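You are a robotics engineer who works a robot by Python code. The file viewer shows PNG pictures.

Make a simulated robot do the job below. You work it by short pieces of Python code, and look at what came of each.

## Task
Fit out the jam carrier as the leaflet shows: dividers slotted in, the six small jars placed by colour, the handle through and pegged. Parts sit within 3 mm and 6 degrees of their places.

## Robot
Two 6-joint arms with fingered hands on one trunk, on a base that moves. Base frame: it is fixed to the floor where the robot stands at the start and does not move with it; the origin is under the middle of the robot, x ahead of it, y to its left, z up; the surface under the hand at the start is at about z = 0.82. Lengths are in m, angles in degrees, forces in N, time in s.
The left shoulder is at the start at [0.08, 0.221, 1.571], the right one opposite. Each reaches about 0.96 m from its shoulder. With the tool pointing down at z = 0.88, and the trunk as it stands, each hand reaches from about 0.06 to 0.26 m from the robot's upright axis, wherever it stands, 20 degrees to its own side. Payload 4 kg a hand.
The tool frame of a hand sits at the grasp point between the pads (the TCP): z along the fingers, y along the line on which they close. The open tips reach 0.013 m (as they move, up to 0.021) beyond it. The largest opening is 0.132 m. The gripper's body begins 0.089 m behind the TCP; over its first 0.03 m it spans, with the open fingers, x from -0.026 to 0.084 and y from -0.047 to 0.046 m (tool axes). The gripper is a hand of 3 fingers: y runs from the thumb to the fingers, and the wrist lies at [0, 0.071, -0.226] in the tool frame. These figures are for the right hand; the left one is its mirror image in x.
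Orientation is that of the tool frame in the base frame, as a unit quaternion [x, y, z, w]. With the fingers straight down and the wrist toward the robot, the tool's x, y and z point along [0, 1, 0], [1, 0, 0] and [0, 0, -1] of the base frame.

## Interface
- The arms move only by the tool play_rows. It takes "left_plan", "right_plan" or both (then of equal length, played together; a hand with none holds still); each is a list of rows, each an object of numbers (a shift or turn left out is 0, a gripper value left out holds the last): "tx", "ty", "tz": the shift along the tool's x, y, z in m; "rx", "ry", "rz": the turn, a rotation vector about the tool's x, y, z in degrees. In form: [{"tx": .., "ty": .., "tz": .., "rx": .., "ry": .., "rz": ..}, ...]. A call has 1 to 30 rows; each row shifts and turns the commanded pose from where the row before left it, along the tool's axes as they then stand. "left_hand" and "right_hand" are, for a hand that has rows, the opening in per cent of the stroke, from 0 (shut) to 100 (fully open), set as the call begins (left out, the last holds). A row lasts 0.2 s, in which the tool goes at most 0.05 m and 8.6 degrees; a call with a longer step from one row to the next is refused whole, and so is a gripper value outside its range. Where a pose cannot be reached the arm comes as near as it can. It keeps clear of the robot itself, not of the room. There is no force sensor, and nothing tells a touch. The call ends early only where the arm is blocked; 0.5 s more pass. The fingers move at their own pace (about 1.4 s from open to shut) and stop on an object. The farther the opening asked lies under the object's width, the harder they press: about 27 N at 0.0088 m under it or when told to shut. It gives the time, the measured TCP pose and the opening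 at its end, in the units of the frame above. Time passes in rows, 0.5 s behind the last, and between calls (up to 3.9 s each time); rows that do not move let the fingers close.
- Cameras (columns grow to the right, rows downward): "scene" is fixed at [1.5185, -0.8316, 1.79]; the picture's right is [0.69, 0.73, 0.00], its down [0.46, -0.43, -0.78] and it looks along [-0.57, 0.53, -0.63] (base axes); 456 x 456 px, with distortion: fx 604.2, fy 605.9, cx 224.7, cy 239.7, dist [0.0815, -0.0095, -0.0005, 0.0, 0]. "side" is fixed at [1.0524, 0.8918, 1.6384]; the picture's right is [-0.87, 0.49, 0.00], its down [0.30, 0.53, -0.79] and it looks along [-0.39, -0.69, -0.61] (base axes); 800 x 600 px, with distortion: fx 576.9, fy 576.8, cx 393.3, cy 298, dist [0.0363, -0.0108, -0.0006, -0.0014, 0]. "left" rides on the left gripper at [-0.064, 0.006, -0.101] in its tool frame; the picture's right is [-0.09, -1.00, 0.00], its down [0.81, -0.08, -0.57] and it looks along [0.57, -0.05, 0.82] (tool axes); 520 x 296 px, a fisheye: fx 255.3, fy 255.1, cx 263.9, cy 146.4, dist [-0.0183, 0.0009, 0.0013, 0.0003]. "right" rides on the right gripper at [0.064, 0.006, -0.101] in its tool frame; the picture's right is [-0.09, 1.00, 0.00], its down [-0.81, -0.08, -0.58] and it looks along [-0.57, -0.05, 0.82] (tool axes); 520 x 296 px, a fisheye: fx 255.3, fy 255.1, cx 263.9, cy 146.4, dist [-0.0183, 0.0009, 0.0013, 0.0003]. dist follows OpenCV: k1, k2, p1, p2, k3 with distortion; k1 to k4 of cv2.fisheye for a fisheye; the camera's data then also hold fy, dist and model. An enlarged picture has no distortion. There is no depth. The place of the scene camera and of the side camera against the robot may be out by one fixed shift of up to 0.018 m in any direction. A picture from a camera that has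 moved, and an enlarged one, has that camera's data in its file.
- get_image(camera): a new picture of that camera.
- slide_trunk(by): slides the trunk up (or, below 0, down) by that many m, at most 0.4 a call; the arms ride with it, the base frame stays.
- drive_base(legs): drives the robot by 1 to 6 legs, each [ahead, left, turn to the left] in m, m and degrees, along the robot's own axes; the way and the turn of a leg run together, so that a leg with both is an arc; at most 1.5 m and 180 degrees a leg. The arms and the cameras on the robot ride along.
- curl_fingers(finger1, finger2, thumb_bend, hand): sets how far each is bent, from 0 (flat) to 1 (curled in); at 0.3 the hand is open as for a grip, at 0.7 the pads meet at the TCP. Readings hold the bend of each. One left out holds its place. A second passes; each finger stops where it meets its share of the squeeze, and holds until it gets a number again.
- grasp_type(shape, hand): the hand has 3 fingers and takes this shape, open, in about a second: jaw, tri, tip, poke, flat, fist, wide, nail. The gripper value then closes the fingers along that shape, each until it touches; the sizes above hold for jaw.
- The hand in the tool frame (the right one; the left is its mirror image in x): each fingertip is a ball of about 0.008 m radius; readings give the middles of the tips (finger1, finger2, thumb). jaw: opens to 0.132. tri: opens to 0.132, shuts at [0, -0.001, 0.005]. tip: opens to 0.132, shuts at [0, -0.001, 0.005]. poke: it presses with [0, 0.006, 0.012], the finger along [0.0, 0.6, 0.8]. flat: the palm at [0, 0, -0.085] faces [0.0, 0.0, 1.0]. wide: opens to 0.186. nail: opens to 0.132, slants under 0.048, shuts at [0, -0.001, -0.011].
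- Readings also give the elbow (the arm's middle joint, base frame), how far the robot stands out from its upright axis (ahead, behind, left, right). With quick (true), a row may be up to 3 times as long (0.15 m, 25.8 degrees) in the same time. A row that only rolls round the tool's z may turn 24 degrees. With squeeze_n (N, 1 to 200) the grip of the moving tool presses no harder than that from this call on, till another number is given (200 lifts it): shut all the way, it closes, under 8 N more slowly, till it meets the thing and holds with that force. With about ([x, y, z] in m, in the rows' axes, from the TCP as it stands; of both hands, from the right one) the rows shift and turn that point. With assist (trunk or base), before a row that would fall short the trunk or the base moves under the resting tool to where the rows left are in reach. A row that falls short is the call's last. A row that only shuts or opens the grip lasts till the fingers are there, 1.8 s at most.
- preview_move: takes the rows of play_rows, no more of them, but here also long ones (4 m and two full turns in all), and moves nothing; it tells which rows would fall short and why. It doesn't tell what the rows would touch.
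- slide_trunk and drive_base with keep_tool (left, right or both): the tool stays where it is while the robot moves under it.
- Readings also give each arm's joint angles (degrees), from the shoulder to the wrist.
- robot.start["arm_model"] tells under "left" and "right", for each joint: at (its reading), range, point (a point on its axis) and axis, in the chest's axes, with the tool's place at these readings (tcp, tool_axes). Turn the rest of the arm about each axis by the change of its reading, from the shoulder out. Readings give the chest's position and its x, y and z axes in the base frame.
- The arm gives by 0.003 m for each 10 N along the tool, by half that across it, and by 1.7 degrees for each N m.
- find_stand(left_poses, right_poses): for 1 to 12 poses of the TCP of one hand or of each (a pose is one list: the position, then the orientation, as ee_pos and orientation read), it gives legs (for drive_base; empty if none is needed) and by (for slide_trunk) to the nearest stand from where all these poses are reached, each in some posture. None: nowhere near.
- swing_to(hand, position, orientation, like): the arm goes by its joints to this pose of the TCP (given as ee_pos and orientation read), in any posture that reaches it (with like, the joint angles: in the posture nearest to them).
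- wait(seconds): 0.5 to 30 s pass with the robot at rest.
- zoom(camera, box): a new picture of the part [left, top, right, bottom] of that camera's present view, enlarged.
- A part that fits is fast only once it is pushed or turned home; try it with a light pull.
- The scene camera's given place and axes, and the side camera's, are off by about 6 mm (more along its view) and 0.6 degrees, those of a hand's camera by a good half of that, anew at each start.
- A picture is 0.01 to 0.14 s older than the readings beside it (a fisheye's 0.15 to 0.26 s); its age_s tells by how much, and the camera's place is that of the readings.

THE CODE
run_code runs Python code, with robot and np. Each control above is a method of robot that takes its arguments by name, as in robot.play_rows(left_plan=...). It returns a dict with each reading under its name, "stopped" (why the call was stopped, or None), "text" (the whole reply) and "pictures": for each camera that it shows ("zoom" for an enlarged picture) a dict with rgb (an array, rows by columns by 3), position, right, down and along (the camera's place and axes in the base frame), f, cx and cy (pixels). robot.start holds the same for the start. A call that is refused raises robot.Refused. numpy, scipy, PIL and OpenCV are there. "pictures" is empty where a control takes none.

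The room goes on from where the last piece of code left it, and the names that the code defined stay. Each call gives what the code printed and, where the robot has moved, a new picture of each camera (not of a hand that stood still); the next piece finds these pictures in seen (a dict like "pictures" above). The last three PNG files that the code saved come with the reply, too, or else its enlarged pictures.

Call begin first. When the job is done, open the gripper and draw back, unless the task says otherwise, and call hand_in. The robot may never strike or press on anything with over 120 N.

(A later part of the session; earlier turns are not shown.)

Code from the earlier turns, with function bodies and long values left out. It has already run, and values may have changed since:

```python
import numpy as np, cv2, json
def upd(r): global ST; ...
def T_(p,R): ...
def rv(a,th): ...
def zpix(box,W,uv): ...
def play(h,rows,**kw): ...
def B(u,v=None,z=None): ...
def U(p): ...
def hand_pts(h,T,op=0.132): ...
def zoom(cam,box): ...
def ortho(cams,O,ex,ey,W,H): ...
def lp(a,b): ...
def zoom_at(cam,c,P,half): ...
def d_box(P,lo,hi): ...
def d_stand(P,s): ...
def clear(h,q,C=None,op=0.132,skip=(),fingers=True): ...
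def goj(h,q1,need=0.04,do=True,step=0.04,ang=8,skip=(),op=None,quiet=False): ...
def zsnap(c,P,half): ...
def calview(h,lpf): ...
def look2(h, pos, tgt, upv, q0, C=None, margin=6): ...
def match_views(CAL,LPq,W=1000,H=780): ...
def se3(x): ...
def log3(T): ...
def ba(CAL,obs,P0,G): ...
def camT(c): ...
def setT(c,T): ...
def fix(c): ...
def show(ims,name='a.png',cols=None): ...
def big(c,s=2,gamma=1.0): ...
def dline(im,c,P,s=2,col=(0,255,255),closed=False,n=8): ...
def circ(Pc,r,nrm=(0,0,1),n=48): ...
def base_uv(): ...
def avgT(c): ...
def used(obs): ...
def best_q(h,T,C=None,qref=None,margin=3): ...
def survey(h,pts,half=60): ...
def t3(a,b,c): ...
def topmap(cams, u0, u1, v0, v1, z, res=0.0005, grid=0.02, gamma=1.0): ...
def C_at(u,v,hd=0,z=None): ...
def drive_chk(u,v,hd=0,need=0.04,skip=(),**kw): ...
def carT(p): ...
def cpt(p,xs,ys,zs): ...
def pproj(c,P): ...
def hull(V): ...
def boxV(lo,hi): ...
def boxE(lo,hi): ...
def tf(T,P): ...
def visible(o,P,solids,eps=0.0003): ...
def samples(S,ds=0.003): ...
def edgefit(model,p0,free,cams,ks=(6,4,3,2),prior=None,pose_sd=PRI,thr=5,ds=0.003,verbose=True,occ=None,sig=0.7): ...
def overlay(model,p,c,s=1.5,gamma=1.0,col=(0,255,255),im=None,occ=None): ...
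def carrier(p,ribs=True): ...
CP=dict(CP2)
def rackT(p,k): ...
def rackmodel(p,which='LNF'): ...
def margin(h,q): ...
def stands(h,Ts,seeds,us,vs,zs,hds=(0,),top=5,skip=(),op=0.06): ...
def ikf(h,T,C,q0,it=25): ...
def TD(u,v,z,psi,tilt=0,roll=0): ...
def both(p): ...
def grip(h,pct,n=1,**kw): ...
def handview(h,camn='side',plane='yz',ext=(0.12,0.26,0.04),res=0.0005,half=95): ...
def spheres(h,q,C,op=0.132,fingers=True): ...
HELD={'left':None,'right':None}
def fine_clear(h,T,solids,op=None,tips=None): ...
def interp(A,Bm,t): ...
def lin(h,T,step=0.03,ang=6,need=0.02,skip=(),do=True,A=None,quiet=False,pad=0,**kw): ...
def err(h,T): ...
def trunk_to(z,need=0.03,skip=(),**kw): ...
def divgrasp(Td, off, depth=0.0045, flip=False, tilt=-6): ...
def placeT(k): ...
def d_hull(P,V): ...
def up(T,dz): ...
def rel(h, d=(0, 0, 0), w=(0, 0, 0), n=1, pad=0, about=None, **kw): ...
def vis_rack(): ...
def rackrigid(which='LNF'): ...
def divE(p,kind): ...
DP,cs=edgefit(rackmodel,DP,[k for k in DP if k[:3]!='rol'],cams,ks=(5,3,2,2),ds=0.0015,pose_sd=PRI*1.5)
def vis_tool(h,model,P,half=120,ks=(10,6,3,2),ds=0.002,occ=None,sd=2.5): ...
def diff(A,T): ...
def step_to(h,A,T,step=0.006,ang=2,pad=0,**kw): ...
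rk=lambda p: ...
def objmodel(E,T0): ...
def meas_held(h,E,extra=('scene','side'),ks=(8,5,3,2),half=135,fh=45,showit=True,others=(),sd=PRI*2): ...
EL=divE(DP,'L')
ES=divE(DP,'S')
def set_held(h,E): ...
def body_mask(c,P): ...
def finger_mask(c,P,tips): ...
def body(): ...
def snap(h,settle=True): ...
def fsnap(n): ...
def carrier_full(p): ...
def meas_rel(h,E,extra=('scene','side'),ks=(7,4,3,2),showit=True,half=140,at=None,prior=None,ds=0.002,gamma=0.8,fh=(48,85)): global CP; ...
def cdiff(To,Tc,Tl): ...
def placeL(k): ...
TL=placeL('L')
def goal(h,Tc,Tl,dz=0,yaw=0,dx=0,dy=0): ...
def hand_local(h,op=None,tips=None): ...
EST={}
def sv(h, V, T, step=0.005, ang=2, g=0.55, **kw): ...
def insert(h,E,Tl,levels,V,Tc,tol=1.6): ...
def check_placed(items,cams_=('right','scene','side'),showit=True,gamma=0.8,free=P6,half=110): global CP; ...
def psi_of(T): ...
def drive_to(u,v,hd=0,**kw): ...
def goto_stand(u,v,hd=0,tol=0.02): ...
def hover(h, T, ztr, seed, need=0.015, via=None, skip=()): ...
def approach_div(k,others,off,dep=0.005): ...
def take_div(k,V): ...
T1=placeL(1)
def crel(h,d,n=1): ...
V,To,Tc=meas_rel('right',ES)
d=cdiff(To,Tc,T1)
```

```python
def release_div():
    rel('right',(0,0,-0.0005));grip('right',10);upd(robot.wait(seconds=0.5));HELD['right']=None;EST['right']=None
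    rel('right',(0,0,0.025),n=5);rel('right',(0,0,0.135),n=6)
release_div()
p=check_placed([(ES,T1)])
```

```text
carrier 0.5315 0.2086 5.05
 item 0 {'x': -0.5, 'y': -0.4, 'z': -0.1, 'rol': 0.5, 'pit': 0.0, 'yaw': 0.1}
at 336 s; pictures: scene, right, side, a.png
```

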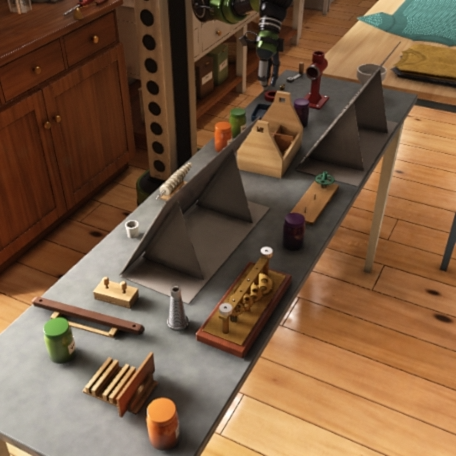

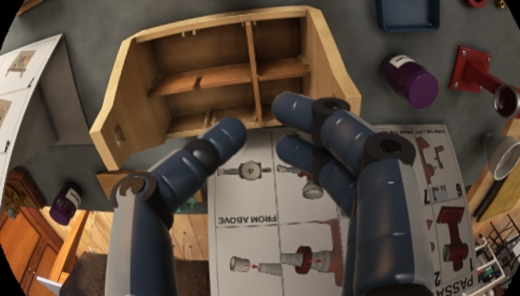

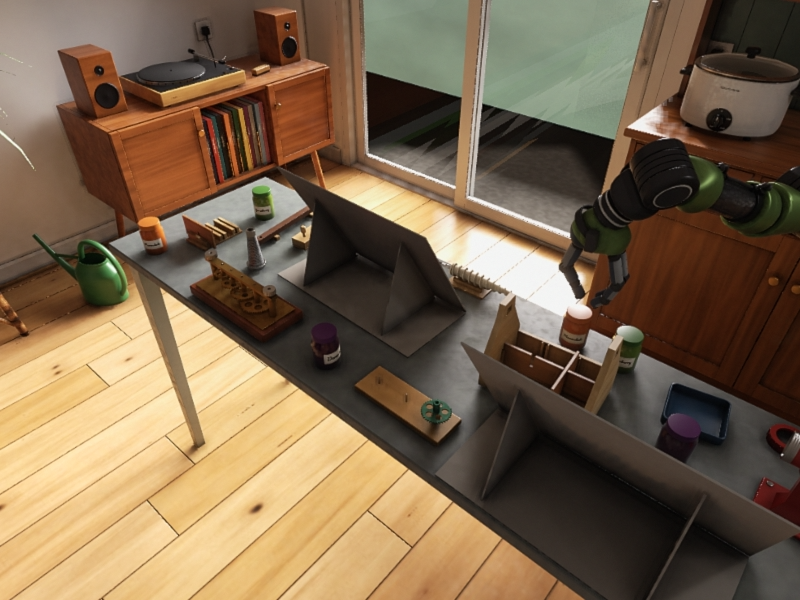

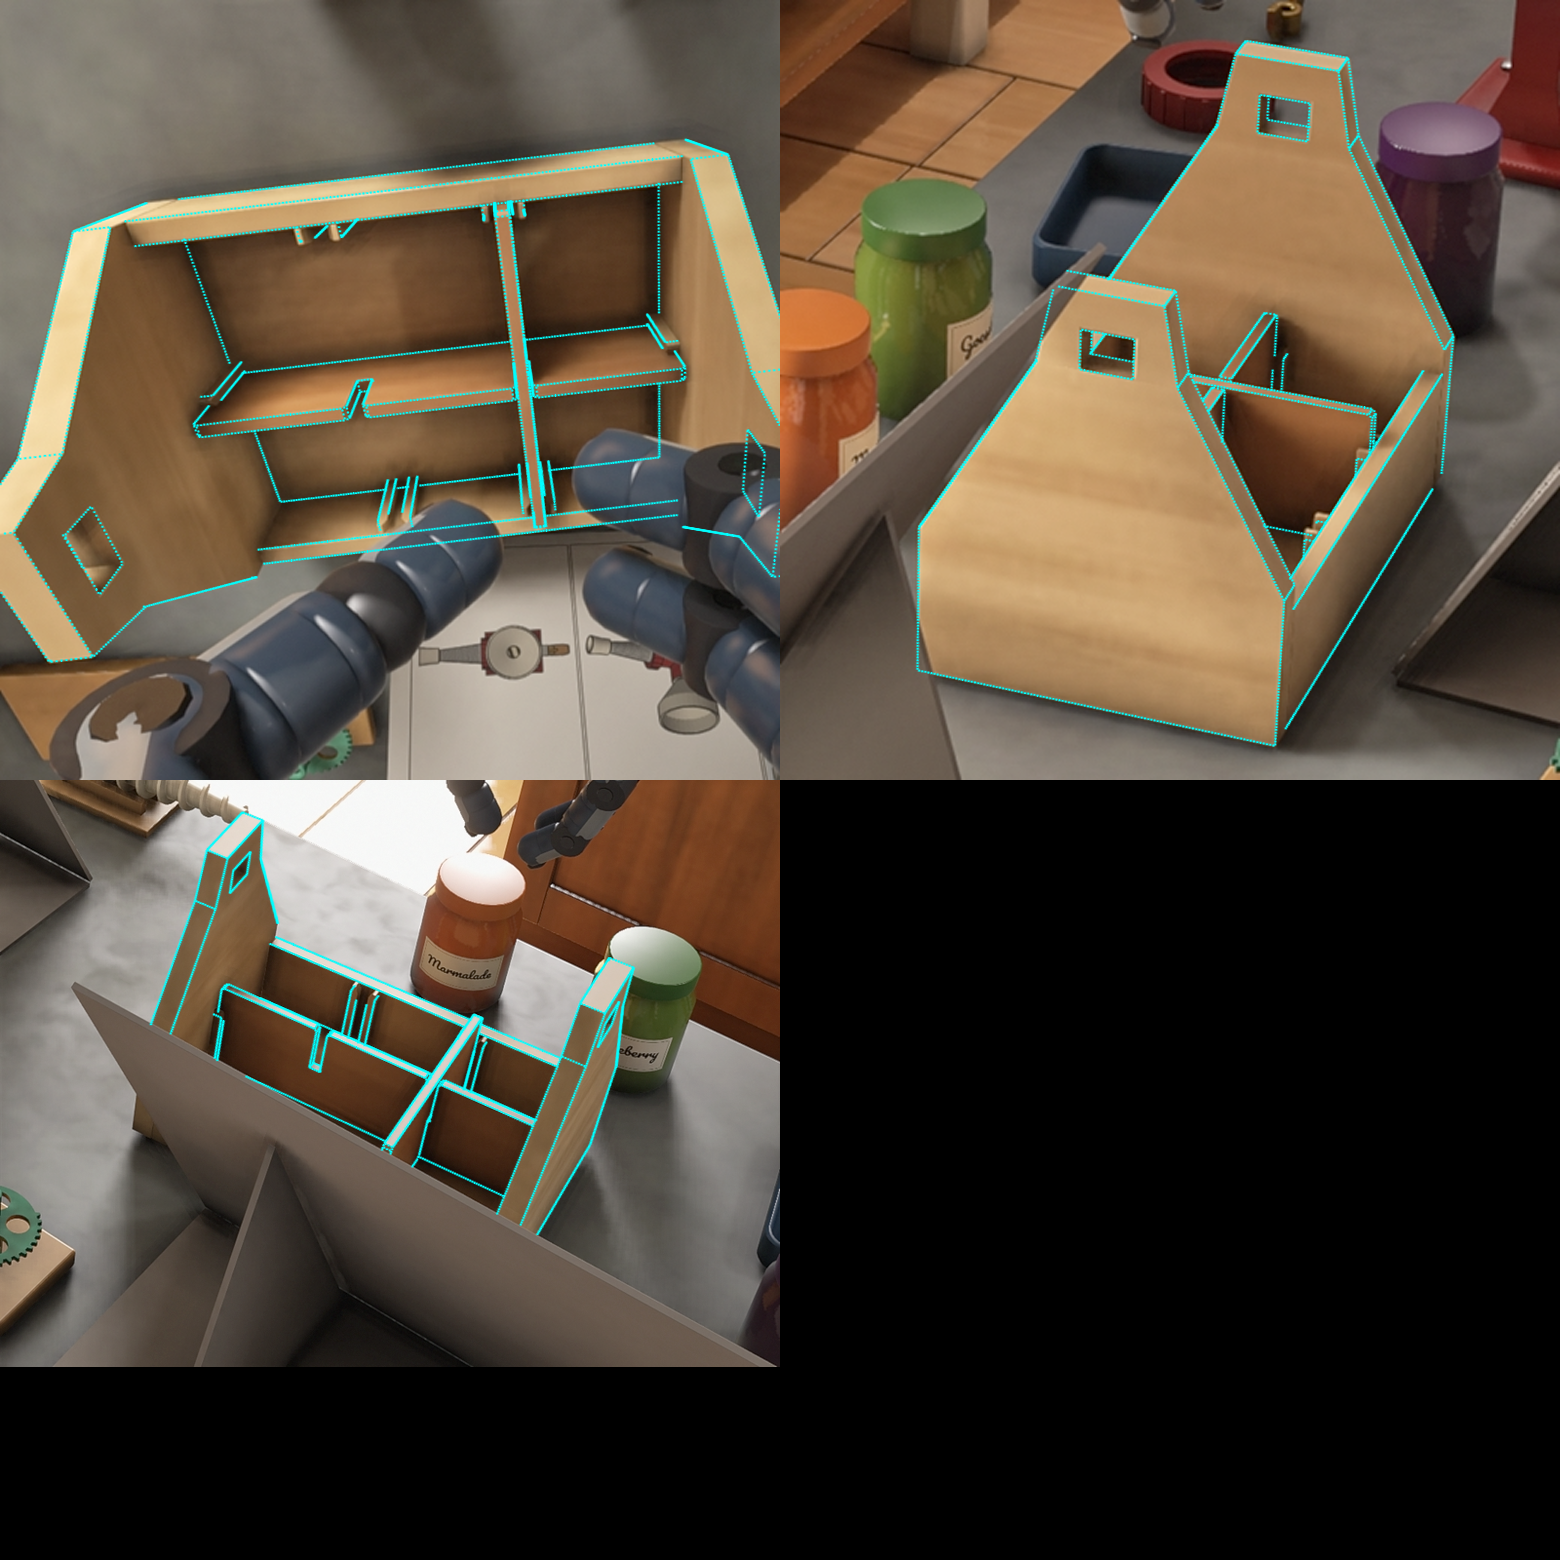

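```python
PLACED=[(EL,TL),(ES,T1)]
trunk_to(1.58)
G=divgrasp(rackT(DP,'F'),0.030,0.005)
o=stands('right',[up(G,0.14),G],[(37,50,0,48,26,-67,138)],(-0.03,-0.06),(-0.25,-0.2,-0.15,-0.1),(1.25,1.3,1.35),top=4)
r=goj('right',(10,35,0,95,0,-70,-60)) and goj('right',(10,35,0,95,10,-75,130))
if r and goto_stand(-0.04,-0.18) and hover('right',up(G,0.14),1.30,(33,55,0,50,22,-78,145)):
    V=approach_div('F','F',0.030)
```

```text
trunk 1.5792 clear 0.048
m24 -0.03 -0.15 0 1.3 [[33, 61, 0, 51, 19, -83, 148], [33, 57, 0, 36, 20, -65, 141]]
m23 -0.03 -0.15 0 1.25 [[33, 65, 0, 51, 19, -88, 149], [33, 57, 0, 44, 19, -73, 144]]
m21 -0.03 -0.2 0 1.35 [[29, 53, 0, 59, 17, -82, 151], [29, 49, 0, 42, 19, -63, 145]]
m20 -0.06 -0.2 0 1.3 [[28, 62, 0, 50, 16, -82, 152], [28, 57, 0, 36, 18, -64, 146]]
rows 13 clear (np.float64(0.14233776092491562), 'mill', np.int64(2))
right [10.3, 35.5, 0.0, 94.8, 0.2, -70.6, -60.1] [0.7646 0.4986 1.4145]
rows 25 clear (np.float64(0.14236783680731674), 'mill', np.int64(2))
right [9.5, 34.7, 0.0, 95.0, 9.5, -74.3, 130.4] [0.6852 0.4104 1.2994]
drive clear (np.float64(0.1412668064956346), 'mill', np.int64(2), 'right', np.float64(0.0))
base [-0.0354 -0.157   1.3   ]
drive clear (np.float64(0.22662654285223444), 'stand1', np.int64(29), 'right', np.float64(0.0))
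base [-0.0419 -0.1785 -0.1   ]
hover q [ 30.  59.   0.  55.  17. -85. 151.] 0.0
trunk 1.3015 clear 0.033
(array([-1.8, -1.9, 30.5]), array([-0.11,  0.29, -0.38]))
(array([ 0.3,  1.6, 22.4]), array([-0.2 ,  0.08, -0.49]))
(array([ 1.2,  1.4, 10.3]), array([ 0.18, -0.22,  0.06]))
(array([0. , 1. , 1.9]), array([ 0.21, -0.2 ,  0.06]))
at 366 s; pictures: scene, right, left, side, a.png
```

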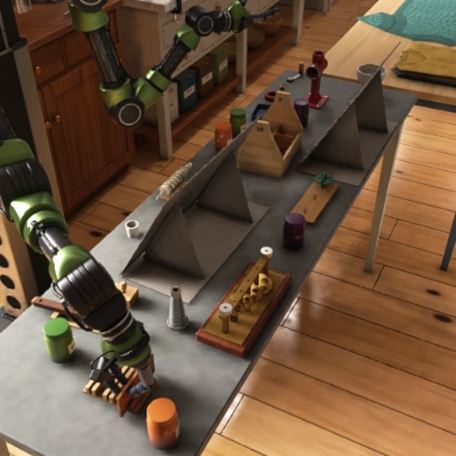

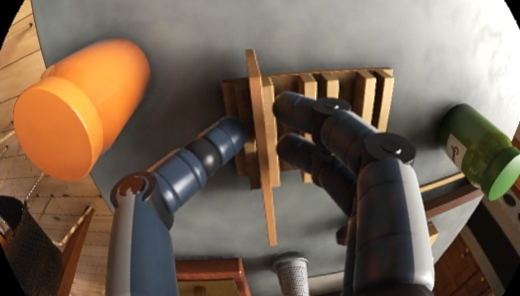

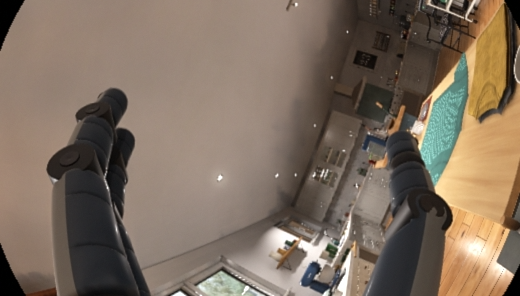

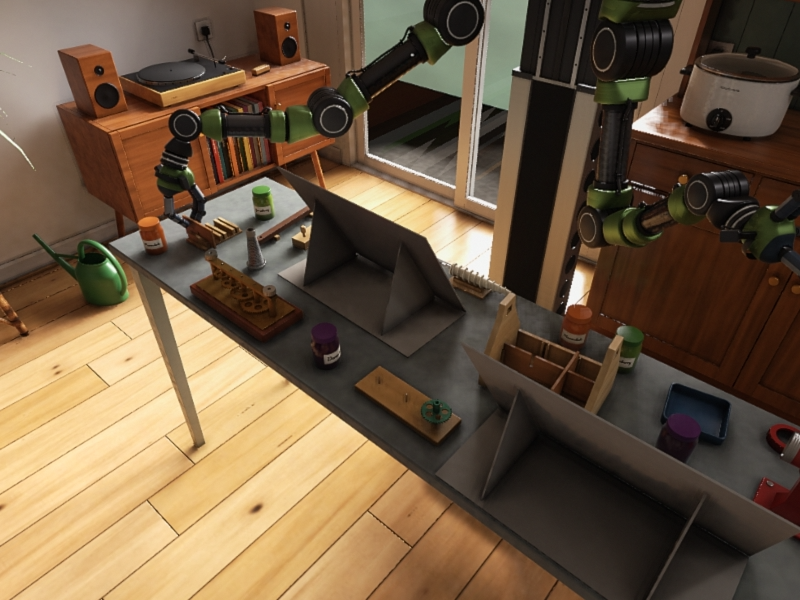

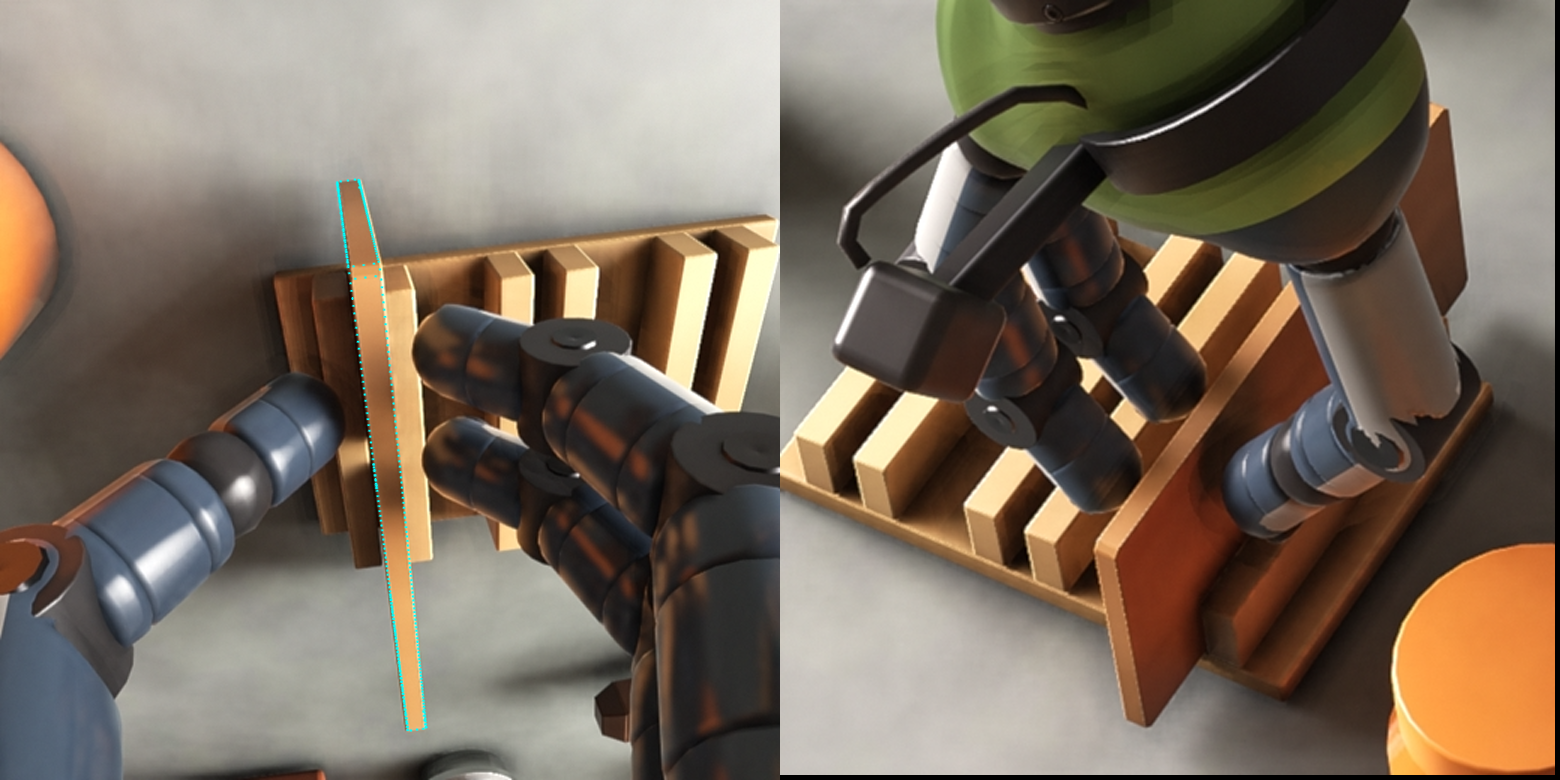

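```python
rel('right',(0,0,-0.0012));V=up(V,-0.0012)
take_div('F',V)
rel('right',(0,0,0.04),n=2);trunk_to(1.58)
T2=placeL(-1)@T_([0,0,0],rv([0,0,1],np.pi))
g=goal('right',carT(CP),T2);print(psi_of(g))
o=stands('right',[up(g,0.18),g],[(0,30,0,70,30,-80,110)],(-0.04,-0.06),(0.05,0.1,0.15,0.2,0.25),(1.4,1.44,1.48,1.52),top=5)
```

```text
[[0.0118, 0.0084, 0.0052], [-0.0113, 0.0092, 0.0051], [-0.0006, -0.0081, 0.0043]] 0.0009
pts [326, 207, 371] med px 0.29 {'x': (-0.0006, 0.0007), 'y': (0.0008, 0.0007), 'z': (0.0016, 0.0008), 'rol': (-0.2332, 0.0753), 'pit': (0.9844, 0.0853), 'yaw': (0.5837, 0.0567)}
in hand [-29.    1.9  -6. ] [[-1.0, 0.011, 0.022], [0.014, 0.994, 0.107], [-0.02, 0.107, -0.994]]
trunk 1.5787 clear 0.052
-85.59674728949417
m20 -0.06 0.05 0 1.44 [[-29, 46, 0, 65, 31, -95, 122], [-29, 47, 0, 33, 33, -69, 106]]
m19 -0.06 0.1 0 1.48 [[-25, 40, 0, 69, 32, -96, 118], [-25, 43, 0, 33, 35, -68, 100]]
m18 -0.04 0.15 0 1.52 [[-21, 32, 0, 76, 33, -97, 114], [-21, 35, 0, 40, 35, -69, 96]]
m18 -0.04 0.05 0 1.44 [[-30, 43, 0, 71, 31, -97, 124], [-30, 41, 0, 44, 32, -72, 109]]
m18 -0.04 0.1 0 1.48 [[-26, 37, 0, 74, 32, -97, 120], [-26, 37, 0, 44, 34, -71, 103]]
at 378 s; pictures: scene, right, left, side, a.png
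```

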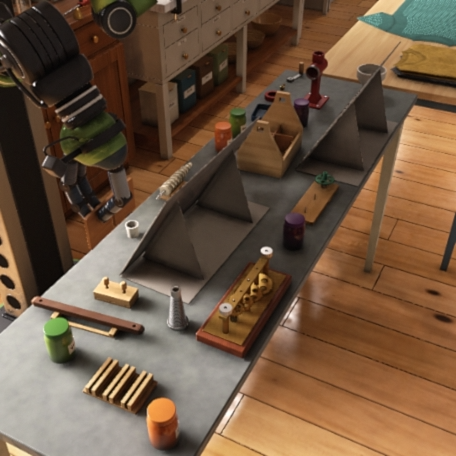

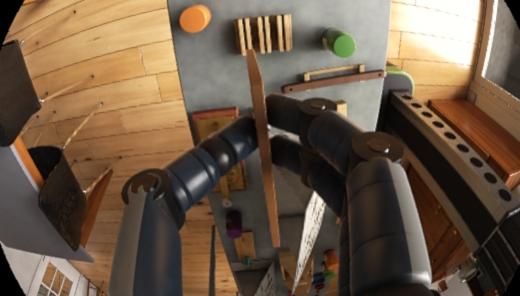

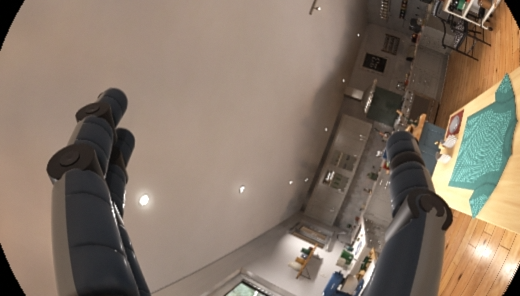

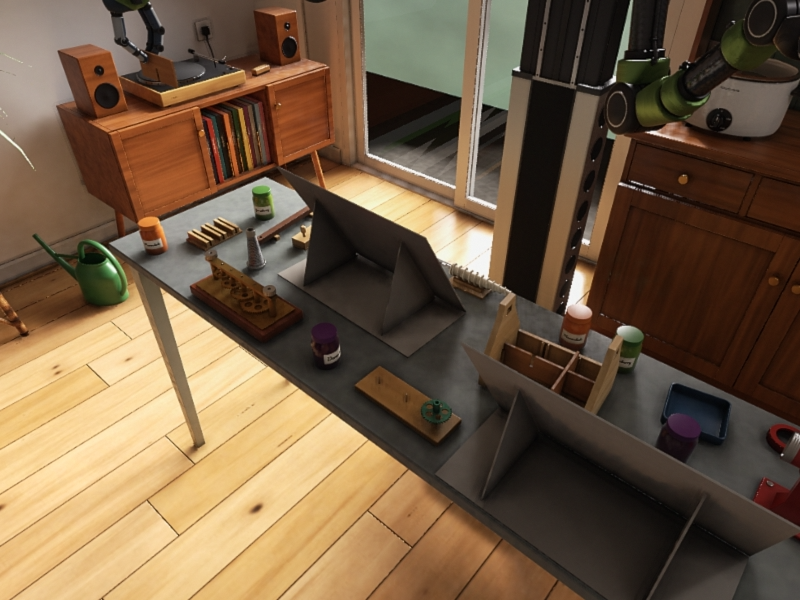

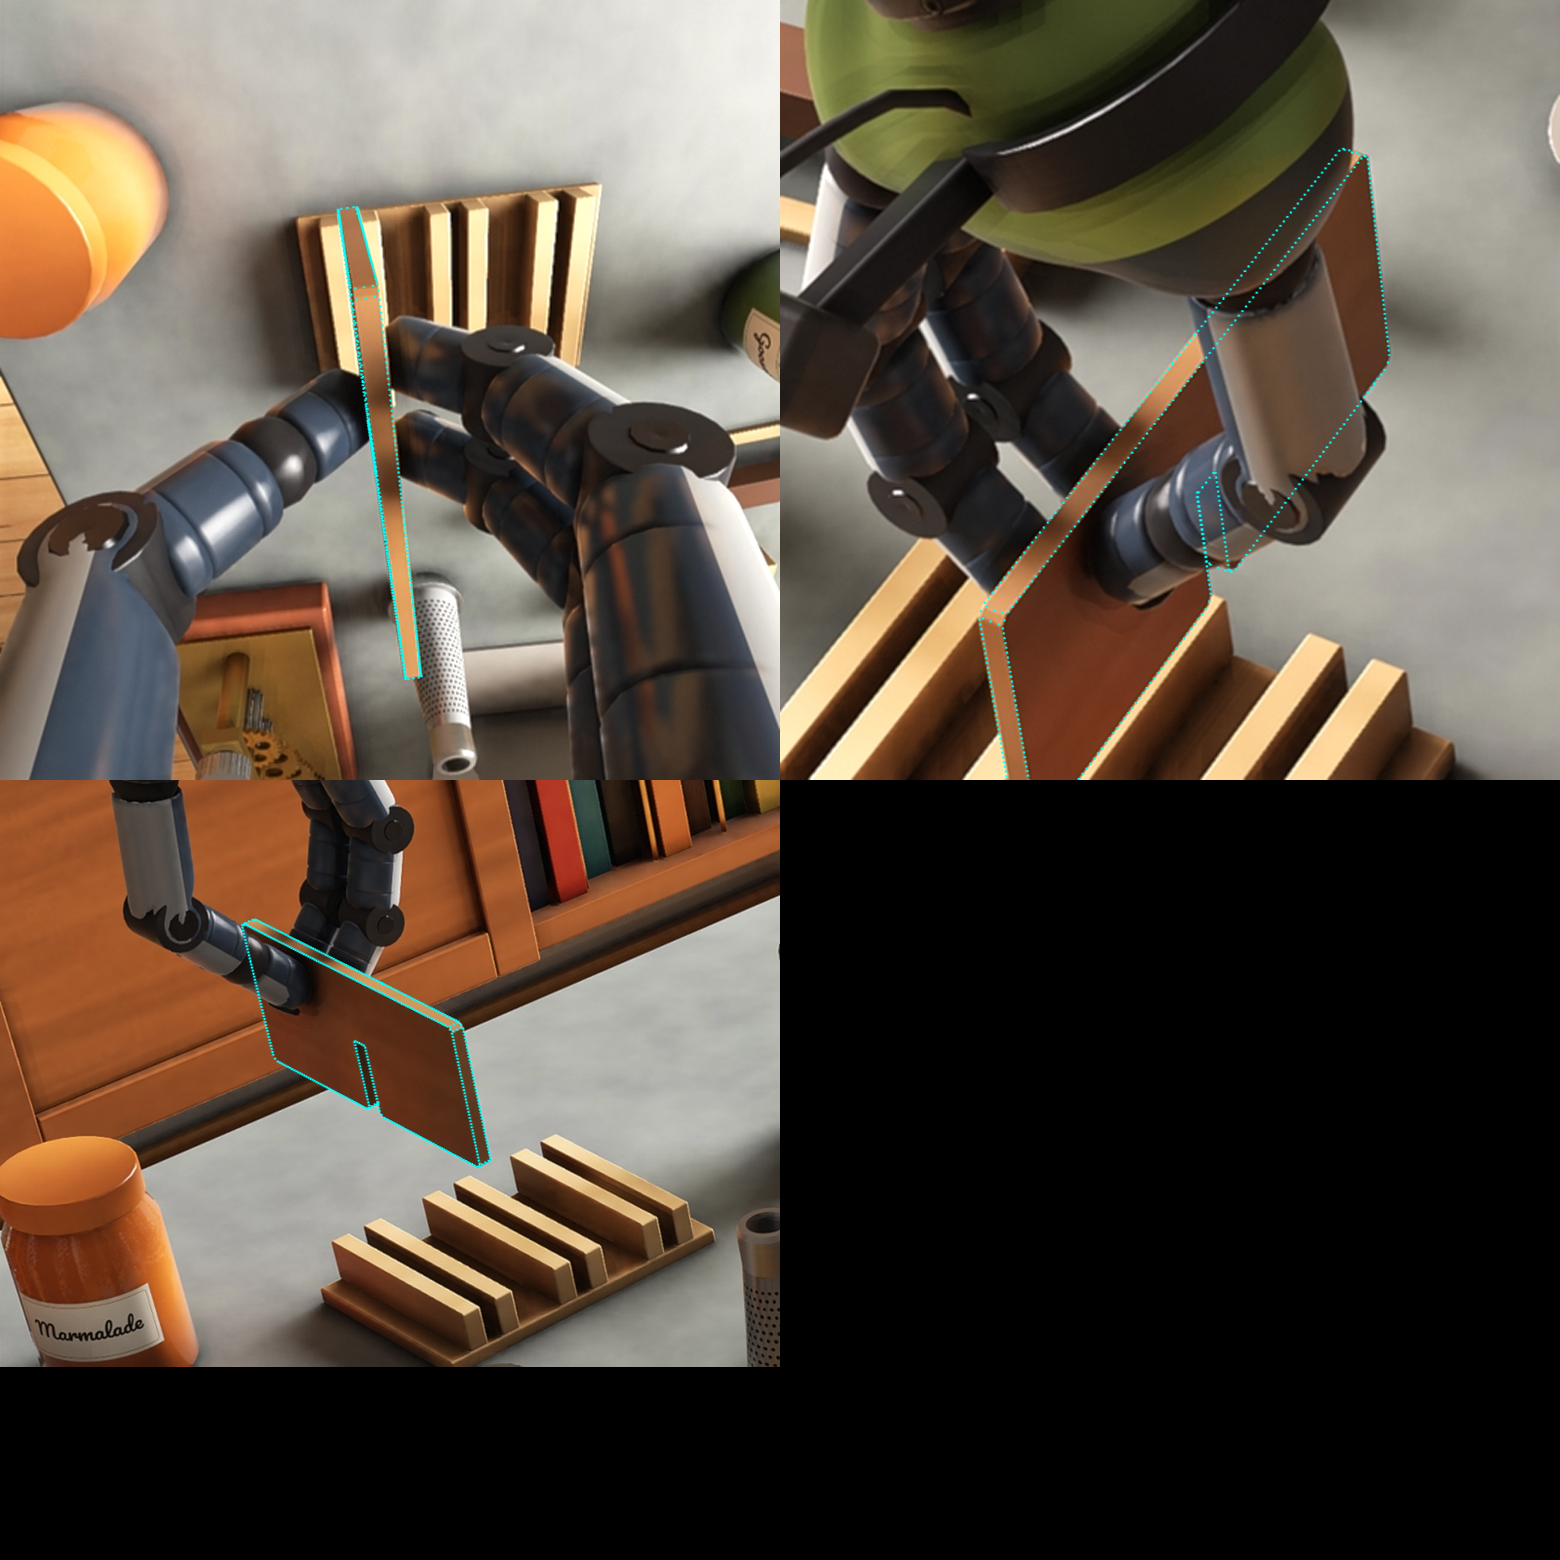

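```python
if goto_stand(-0.06,0.08) and hover('right',goal('right',carT(CP),T2,0.19),1.45,(-27,42,0,68,31,-95,120),via=(-20,50,0,68,28,-88,125)):
    EST['right']=None
    V,To,Tc=meas_rel('right',ES,showit=False,prior=dict(rol=3));print(cdiff(To,Tc,T2))
    print([fine_clear('right',goal('right',Tc,T2,dz),carrier_full(CP)[1],0.0)[0] for dz in(0.12,0.09,0.06,0.03,0)])
    for dz,st in((0.13,0.012),(0.075,0.008),(0.060,0.004),(0.048,0.003),(0.045,0.002)):
        r=sv('right',V,goal('right',Tc,T2,dz),st)
        V,To,Tc=meas_rel('right',ES,showit=(dz==0.045));d=cdiff(To,Tc,T2);print(d)
        if r.get('stopped') or abs(d[0][2]-dz*1e3)>4: break
```

```text
drive clear (np.float64(0.14170239799700535), 'stand1', np.int64(104), 'right', np.float64(1.0))
base [-0.0551  0.0793 -0.1   ]
hover q [-27.  44.   0.  69.  31. -98. 122.] 0.0
trunk 1.453 clear 0.025
carrier moved [-1.1 -0.1] 0.06 | slip in hand [ 0.3 -0.6 -0.2] [ 0.5 -0.2 -0.5]
(array([ 10. ,   7.5, 185.6]), array([-1.01,  0.22, -0.59]))
[0.0241, 0.0165, 0.0147, 0.0117, 0.0063]
carrier moved [-0.7  1. ] -0.06 | slip in hand [ 0.1  0.  -0.4] [ 0.3 -0.   0. ]
(array([ -0.8,  -0.5, 130.1]), array([ 0.08, -0.02, -0.06]))
carrier moved [ 0.3 -1. ] 0.05 | slip in hand [ 0.1 -0.  -0.5] [-0.   0.2 -0. ]
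(array([ 1. ,  2.3, 74.9]), array([ 0.02, -0.12, -0.09]))
carrier moved [ 0.4 -0.7] 0.03 | slip in hand [-0.2 -0.   0.3] [-0.  -0.1 -0. ]
(array([ 0.4,  0.6, 59.2]), array([ 0.02,  0.04, -0.12]))
carrier moved [-0.5  0.1] 0.03 | slip in hand [ 0.  -0.  -0.2] [-0.   0.2  0. ]
(array([ 0.1, -0.6, 47.4]), array([ 0.02, -0.1 ,  0.43]))
carrier moved [0.7 0.3] -0.01 | slip in hand [0. 0. 0.] [ 0.  0. -0.]
(array([-0.2, -1.2, 45.2]), array([-0.07, -0.05, -0.07]))
at 398 s; pictures: scene, right, left, side, a.png
```

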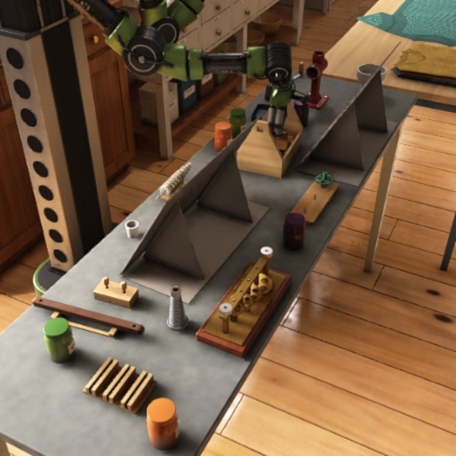

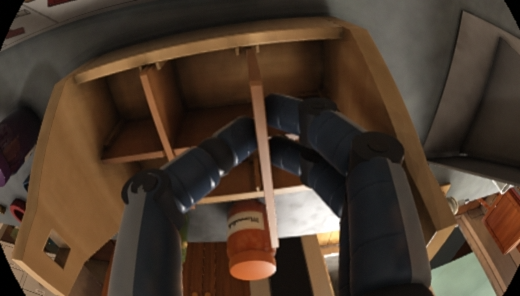

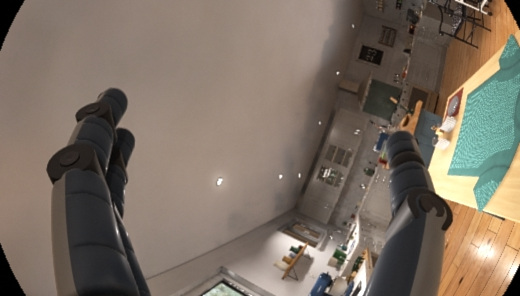

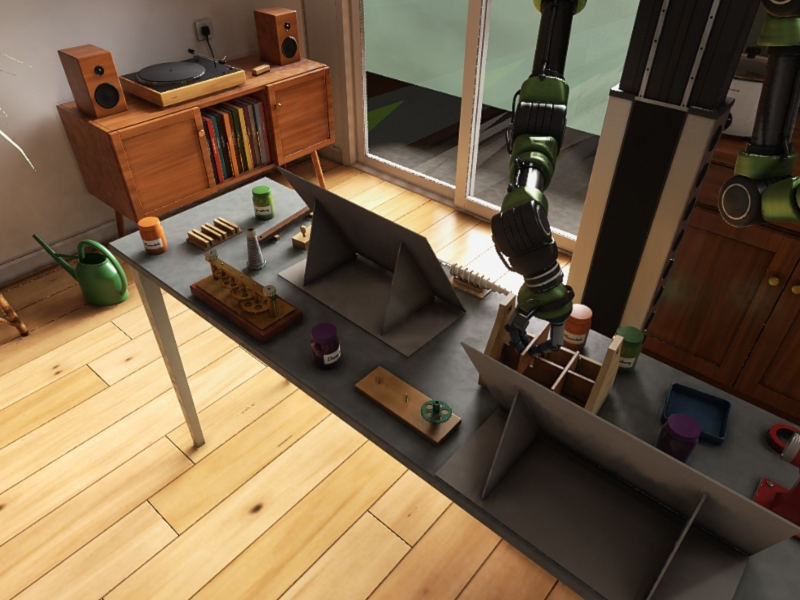

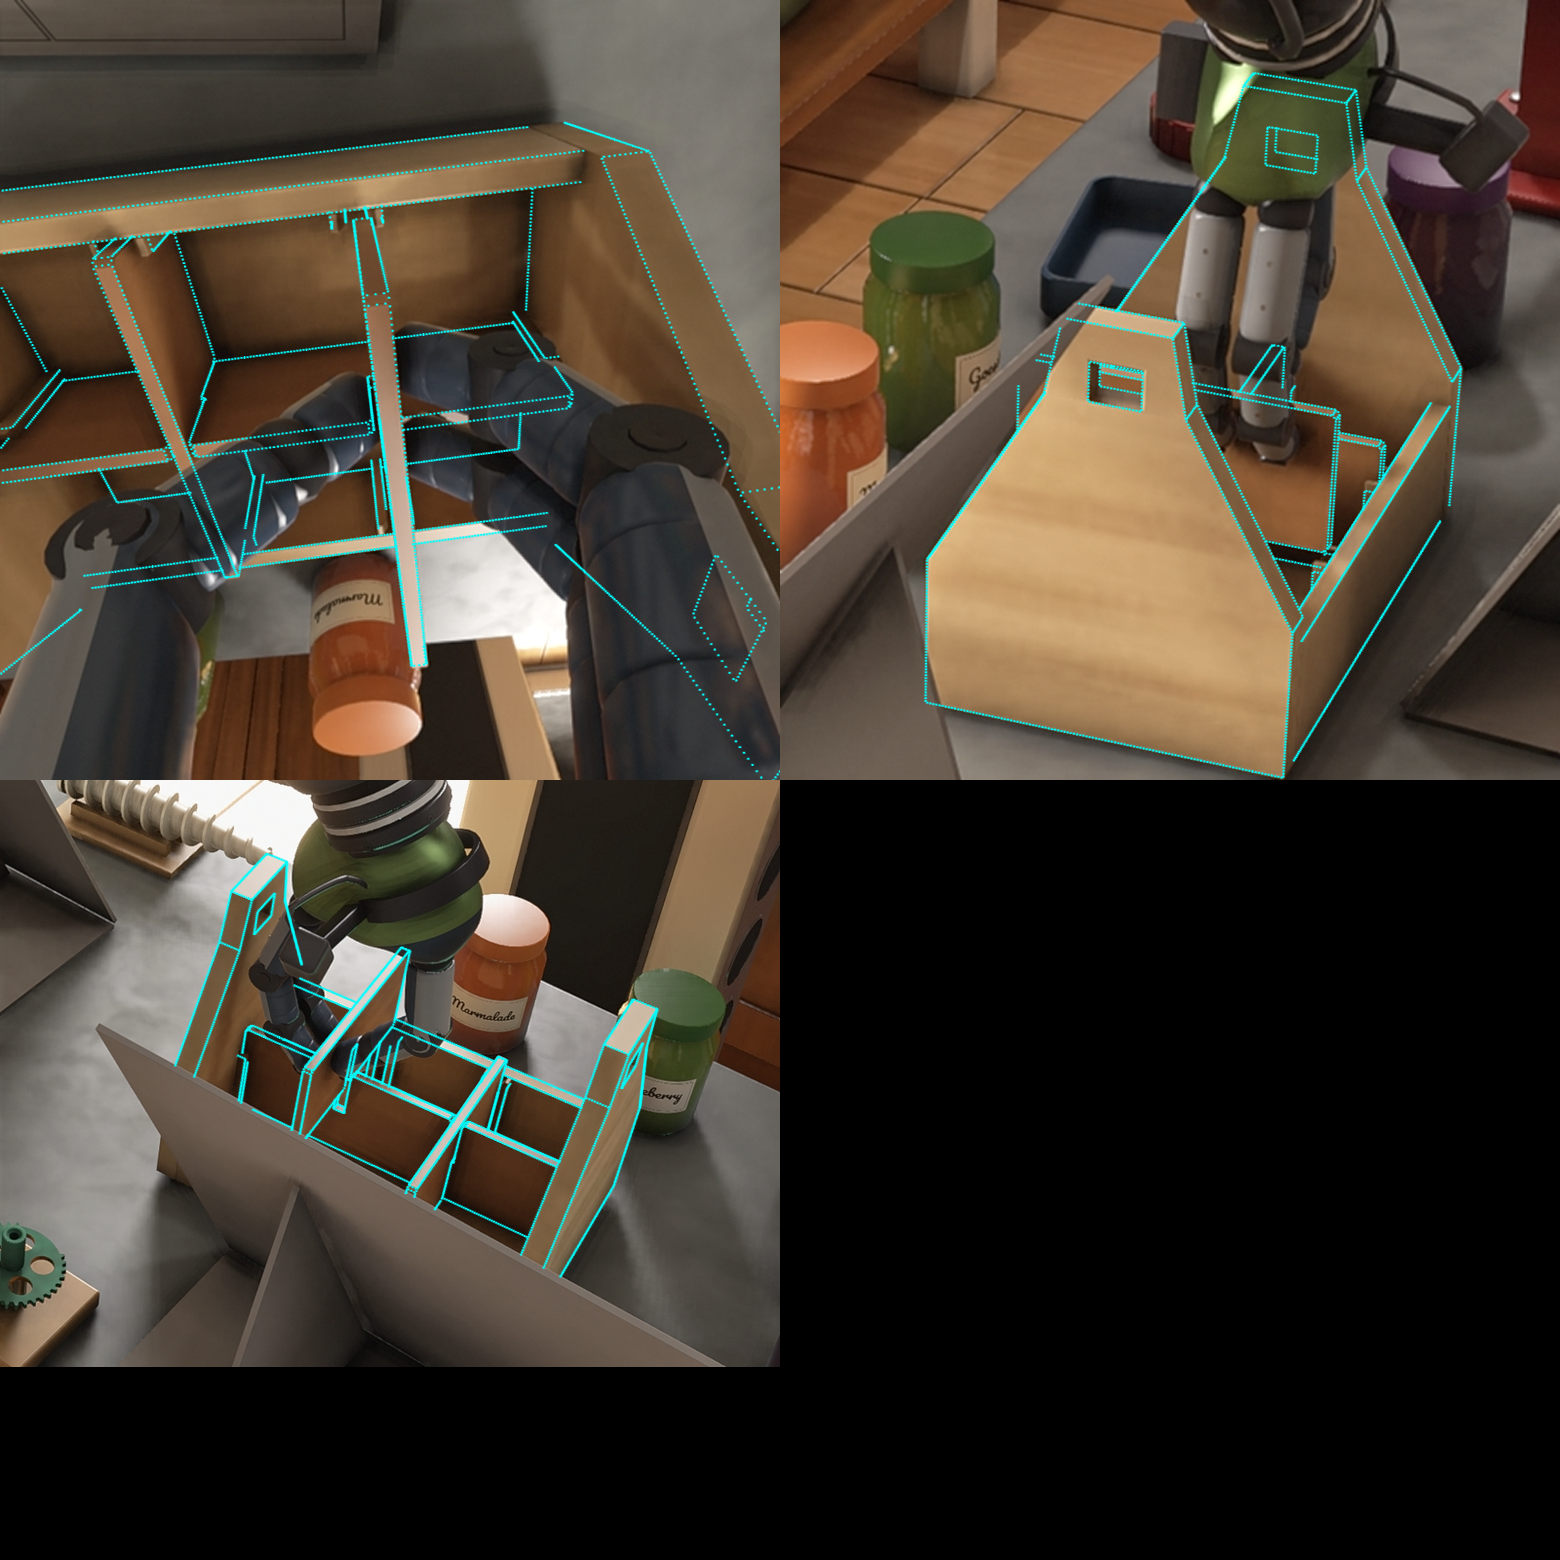

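```python
sv('right',V,goal('right',Tc,T2,0.044),0.002,g=0.7)
V,To,Tc=meas_rel('right',ES,showit=False);print(cdiff(To,Tc,T2))
V,To,Tc=insert('right',ES,T2,(0.039,0.033,0.025,0.017,0.009,0.003,0.0),V,Tc,tol=2.5)
```

```text
carrier moved [-0.7  0. ] -0.0 | slip in hand [ 0.   0.  -0.1] [0.4 0.  0.6]
(array([-0.3,  0.2, 43. ]), array([-0.44, -0.1 ,  0.51]))
carrier moved [ 0.2 -0.4] 0.01 | slip in hand [-0.1 -0.  -0.1] [-0.1  0.1 -0. ]
0.039 (array([ 0.5,  0.2, 38.7]), array([0.08, 0.18, 0.05]))
carrier moved [0.4 0. ] -0.0 | slip in hand [ 0.1 -0.   0.2] [-0.1 -0.1 -0.1]
0.033 (array([ 0.4, -0.5, 34.2]), array([ 0.19,  0.24, -0.06]))
carrier moved [-0.7  0.1] -0.01 | slip in hand [-0.1 -0.   0.2] [ 0.6 -0.1  0.1]
0.025 (array([ 0.6,  0.4, 25.4]), array([-0.7 , -0.17,  0.04]))
carrier moved [ 0.6 -0.5] 0.0 | slip in hand [-0.1 -0.1  0.1] [ 0.2 -0.2 -0.1]
0.017 (array([ 0.2, -0. , 17.9]), array([-0.47,  0.27, -0.07]))
carrier moved [-0.   0.5] -0.03 | slip in hand [-0.1  0.  -0.1] [ 1.  -0.1  0.3]
0.009 (array([0.6, 0.2, 8.4]), array([-0.84,  0.05,  0.17]))
carrier moved [0.3 0. ] 0.01 | slip in hand [ 0.2 -0.  -0. ] [ 0.1  0.2 -0.1]
0.003 (array([ 0.4, -0. ,  2.8]), array([-0.08, -0.06,  0.1 ]))
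carrier moved [-0.6  0.3] -0.01 | slip in hand [-0.  -0.   0.2] [ 0.  -0.1 -0.2]
0.0 (array([-0.2, -0.6,  0.5]), array([-0.13,  0.02, -0.06]))
at 410 s; pictures: scene, right, side, a.png
```

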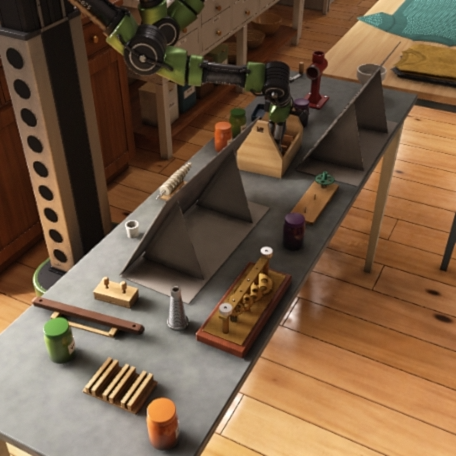

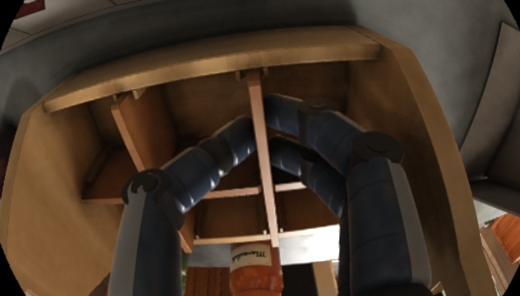

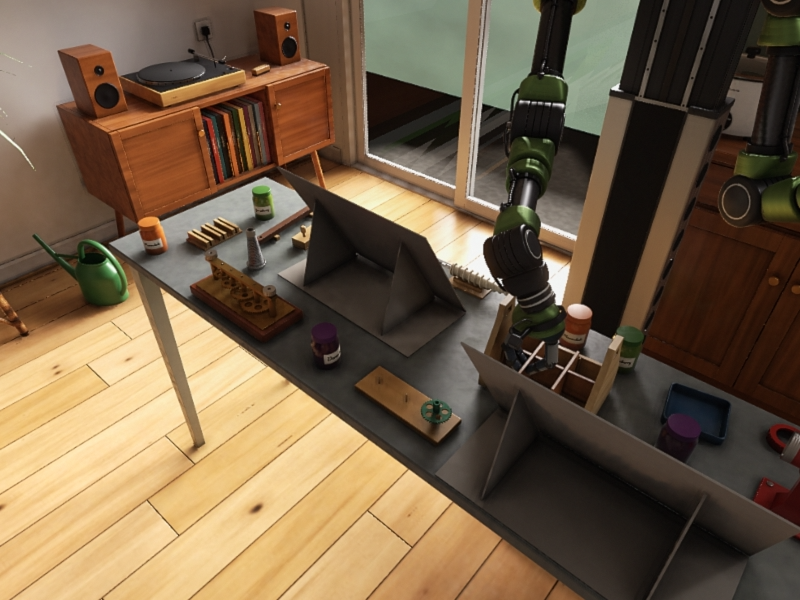

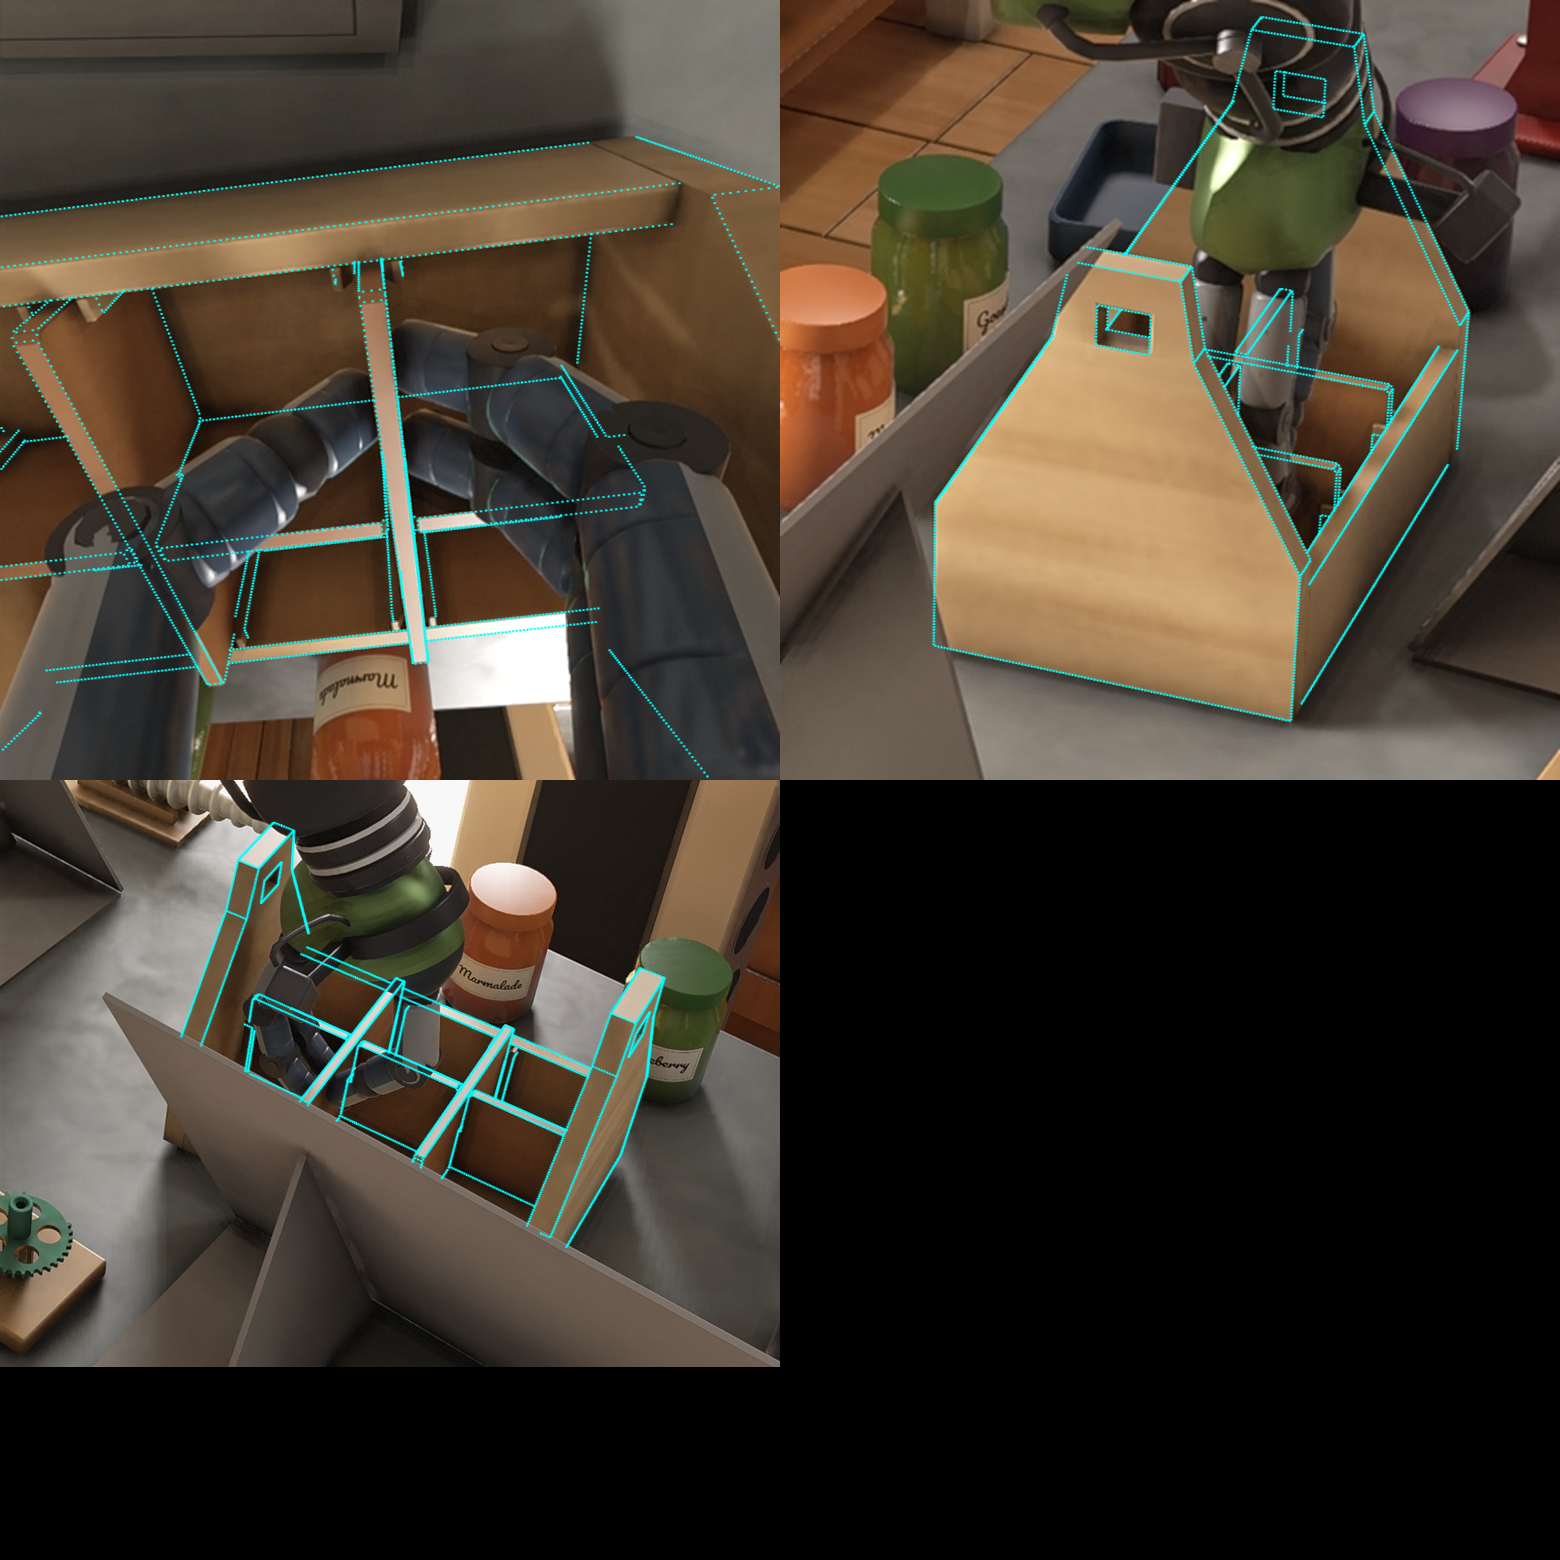

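```python
release_div()
PLACED=[]
p=check_placed([(EL,TL),(ES,T1),(ES,T2)])
PLACED=[(EL,TL),(ES,T1),(ES,T2)]
JAR={'oL':[0.365,0.175],'gL':[0.375,0.285],'pL':[0.52,0.43],'pM':[0.755,-0.165],'gR':[0.47,-0.70],'oR':[0.755,-0.775]}
sdc=fix(fsnap('side'));scc=fix(fsnap('scene'));ims=[]
JZ={}
for n,(u,v) in JAR.items():
    JZ[n]=[fix(zsnap(c['raw'],B(u,v,0.865),hh)) for c,hh in((sdc,42),(scc,32))]
show([big(z,400/z['rgb'].shape[0],0.7)[:,:534] for k in(0,1) for n in JAR for z in JZ[n][k:k+1]],'b.png',3)
```

```text
carrier 0.5306 0.2082 5.1
 item 0 {'x': 0.4, 'y': -0.8, 'z': 0.2, 'rol': 0.1, 'pit': 0.9, 'yaw': -0.1}
 item 1 {'x': -0.4, 'y': -0.4, 'z': -0.1, 'rol': 0.6, 'pit': 0.1, 'yaw': 0.1}
 item 2 {'x': -0.4, 'y': -0.5, 'z': 0.0, 'rol': -0.2, 'pit': 0.2, 'yaw': 0.0}
at 416 s; pictures: scene, right, side, a.png, b.png
```

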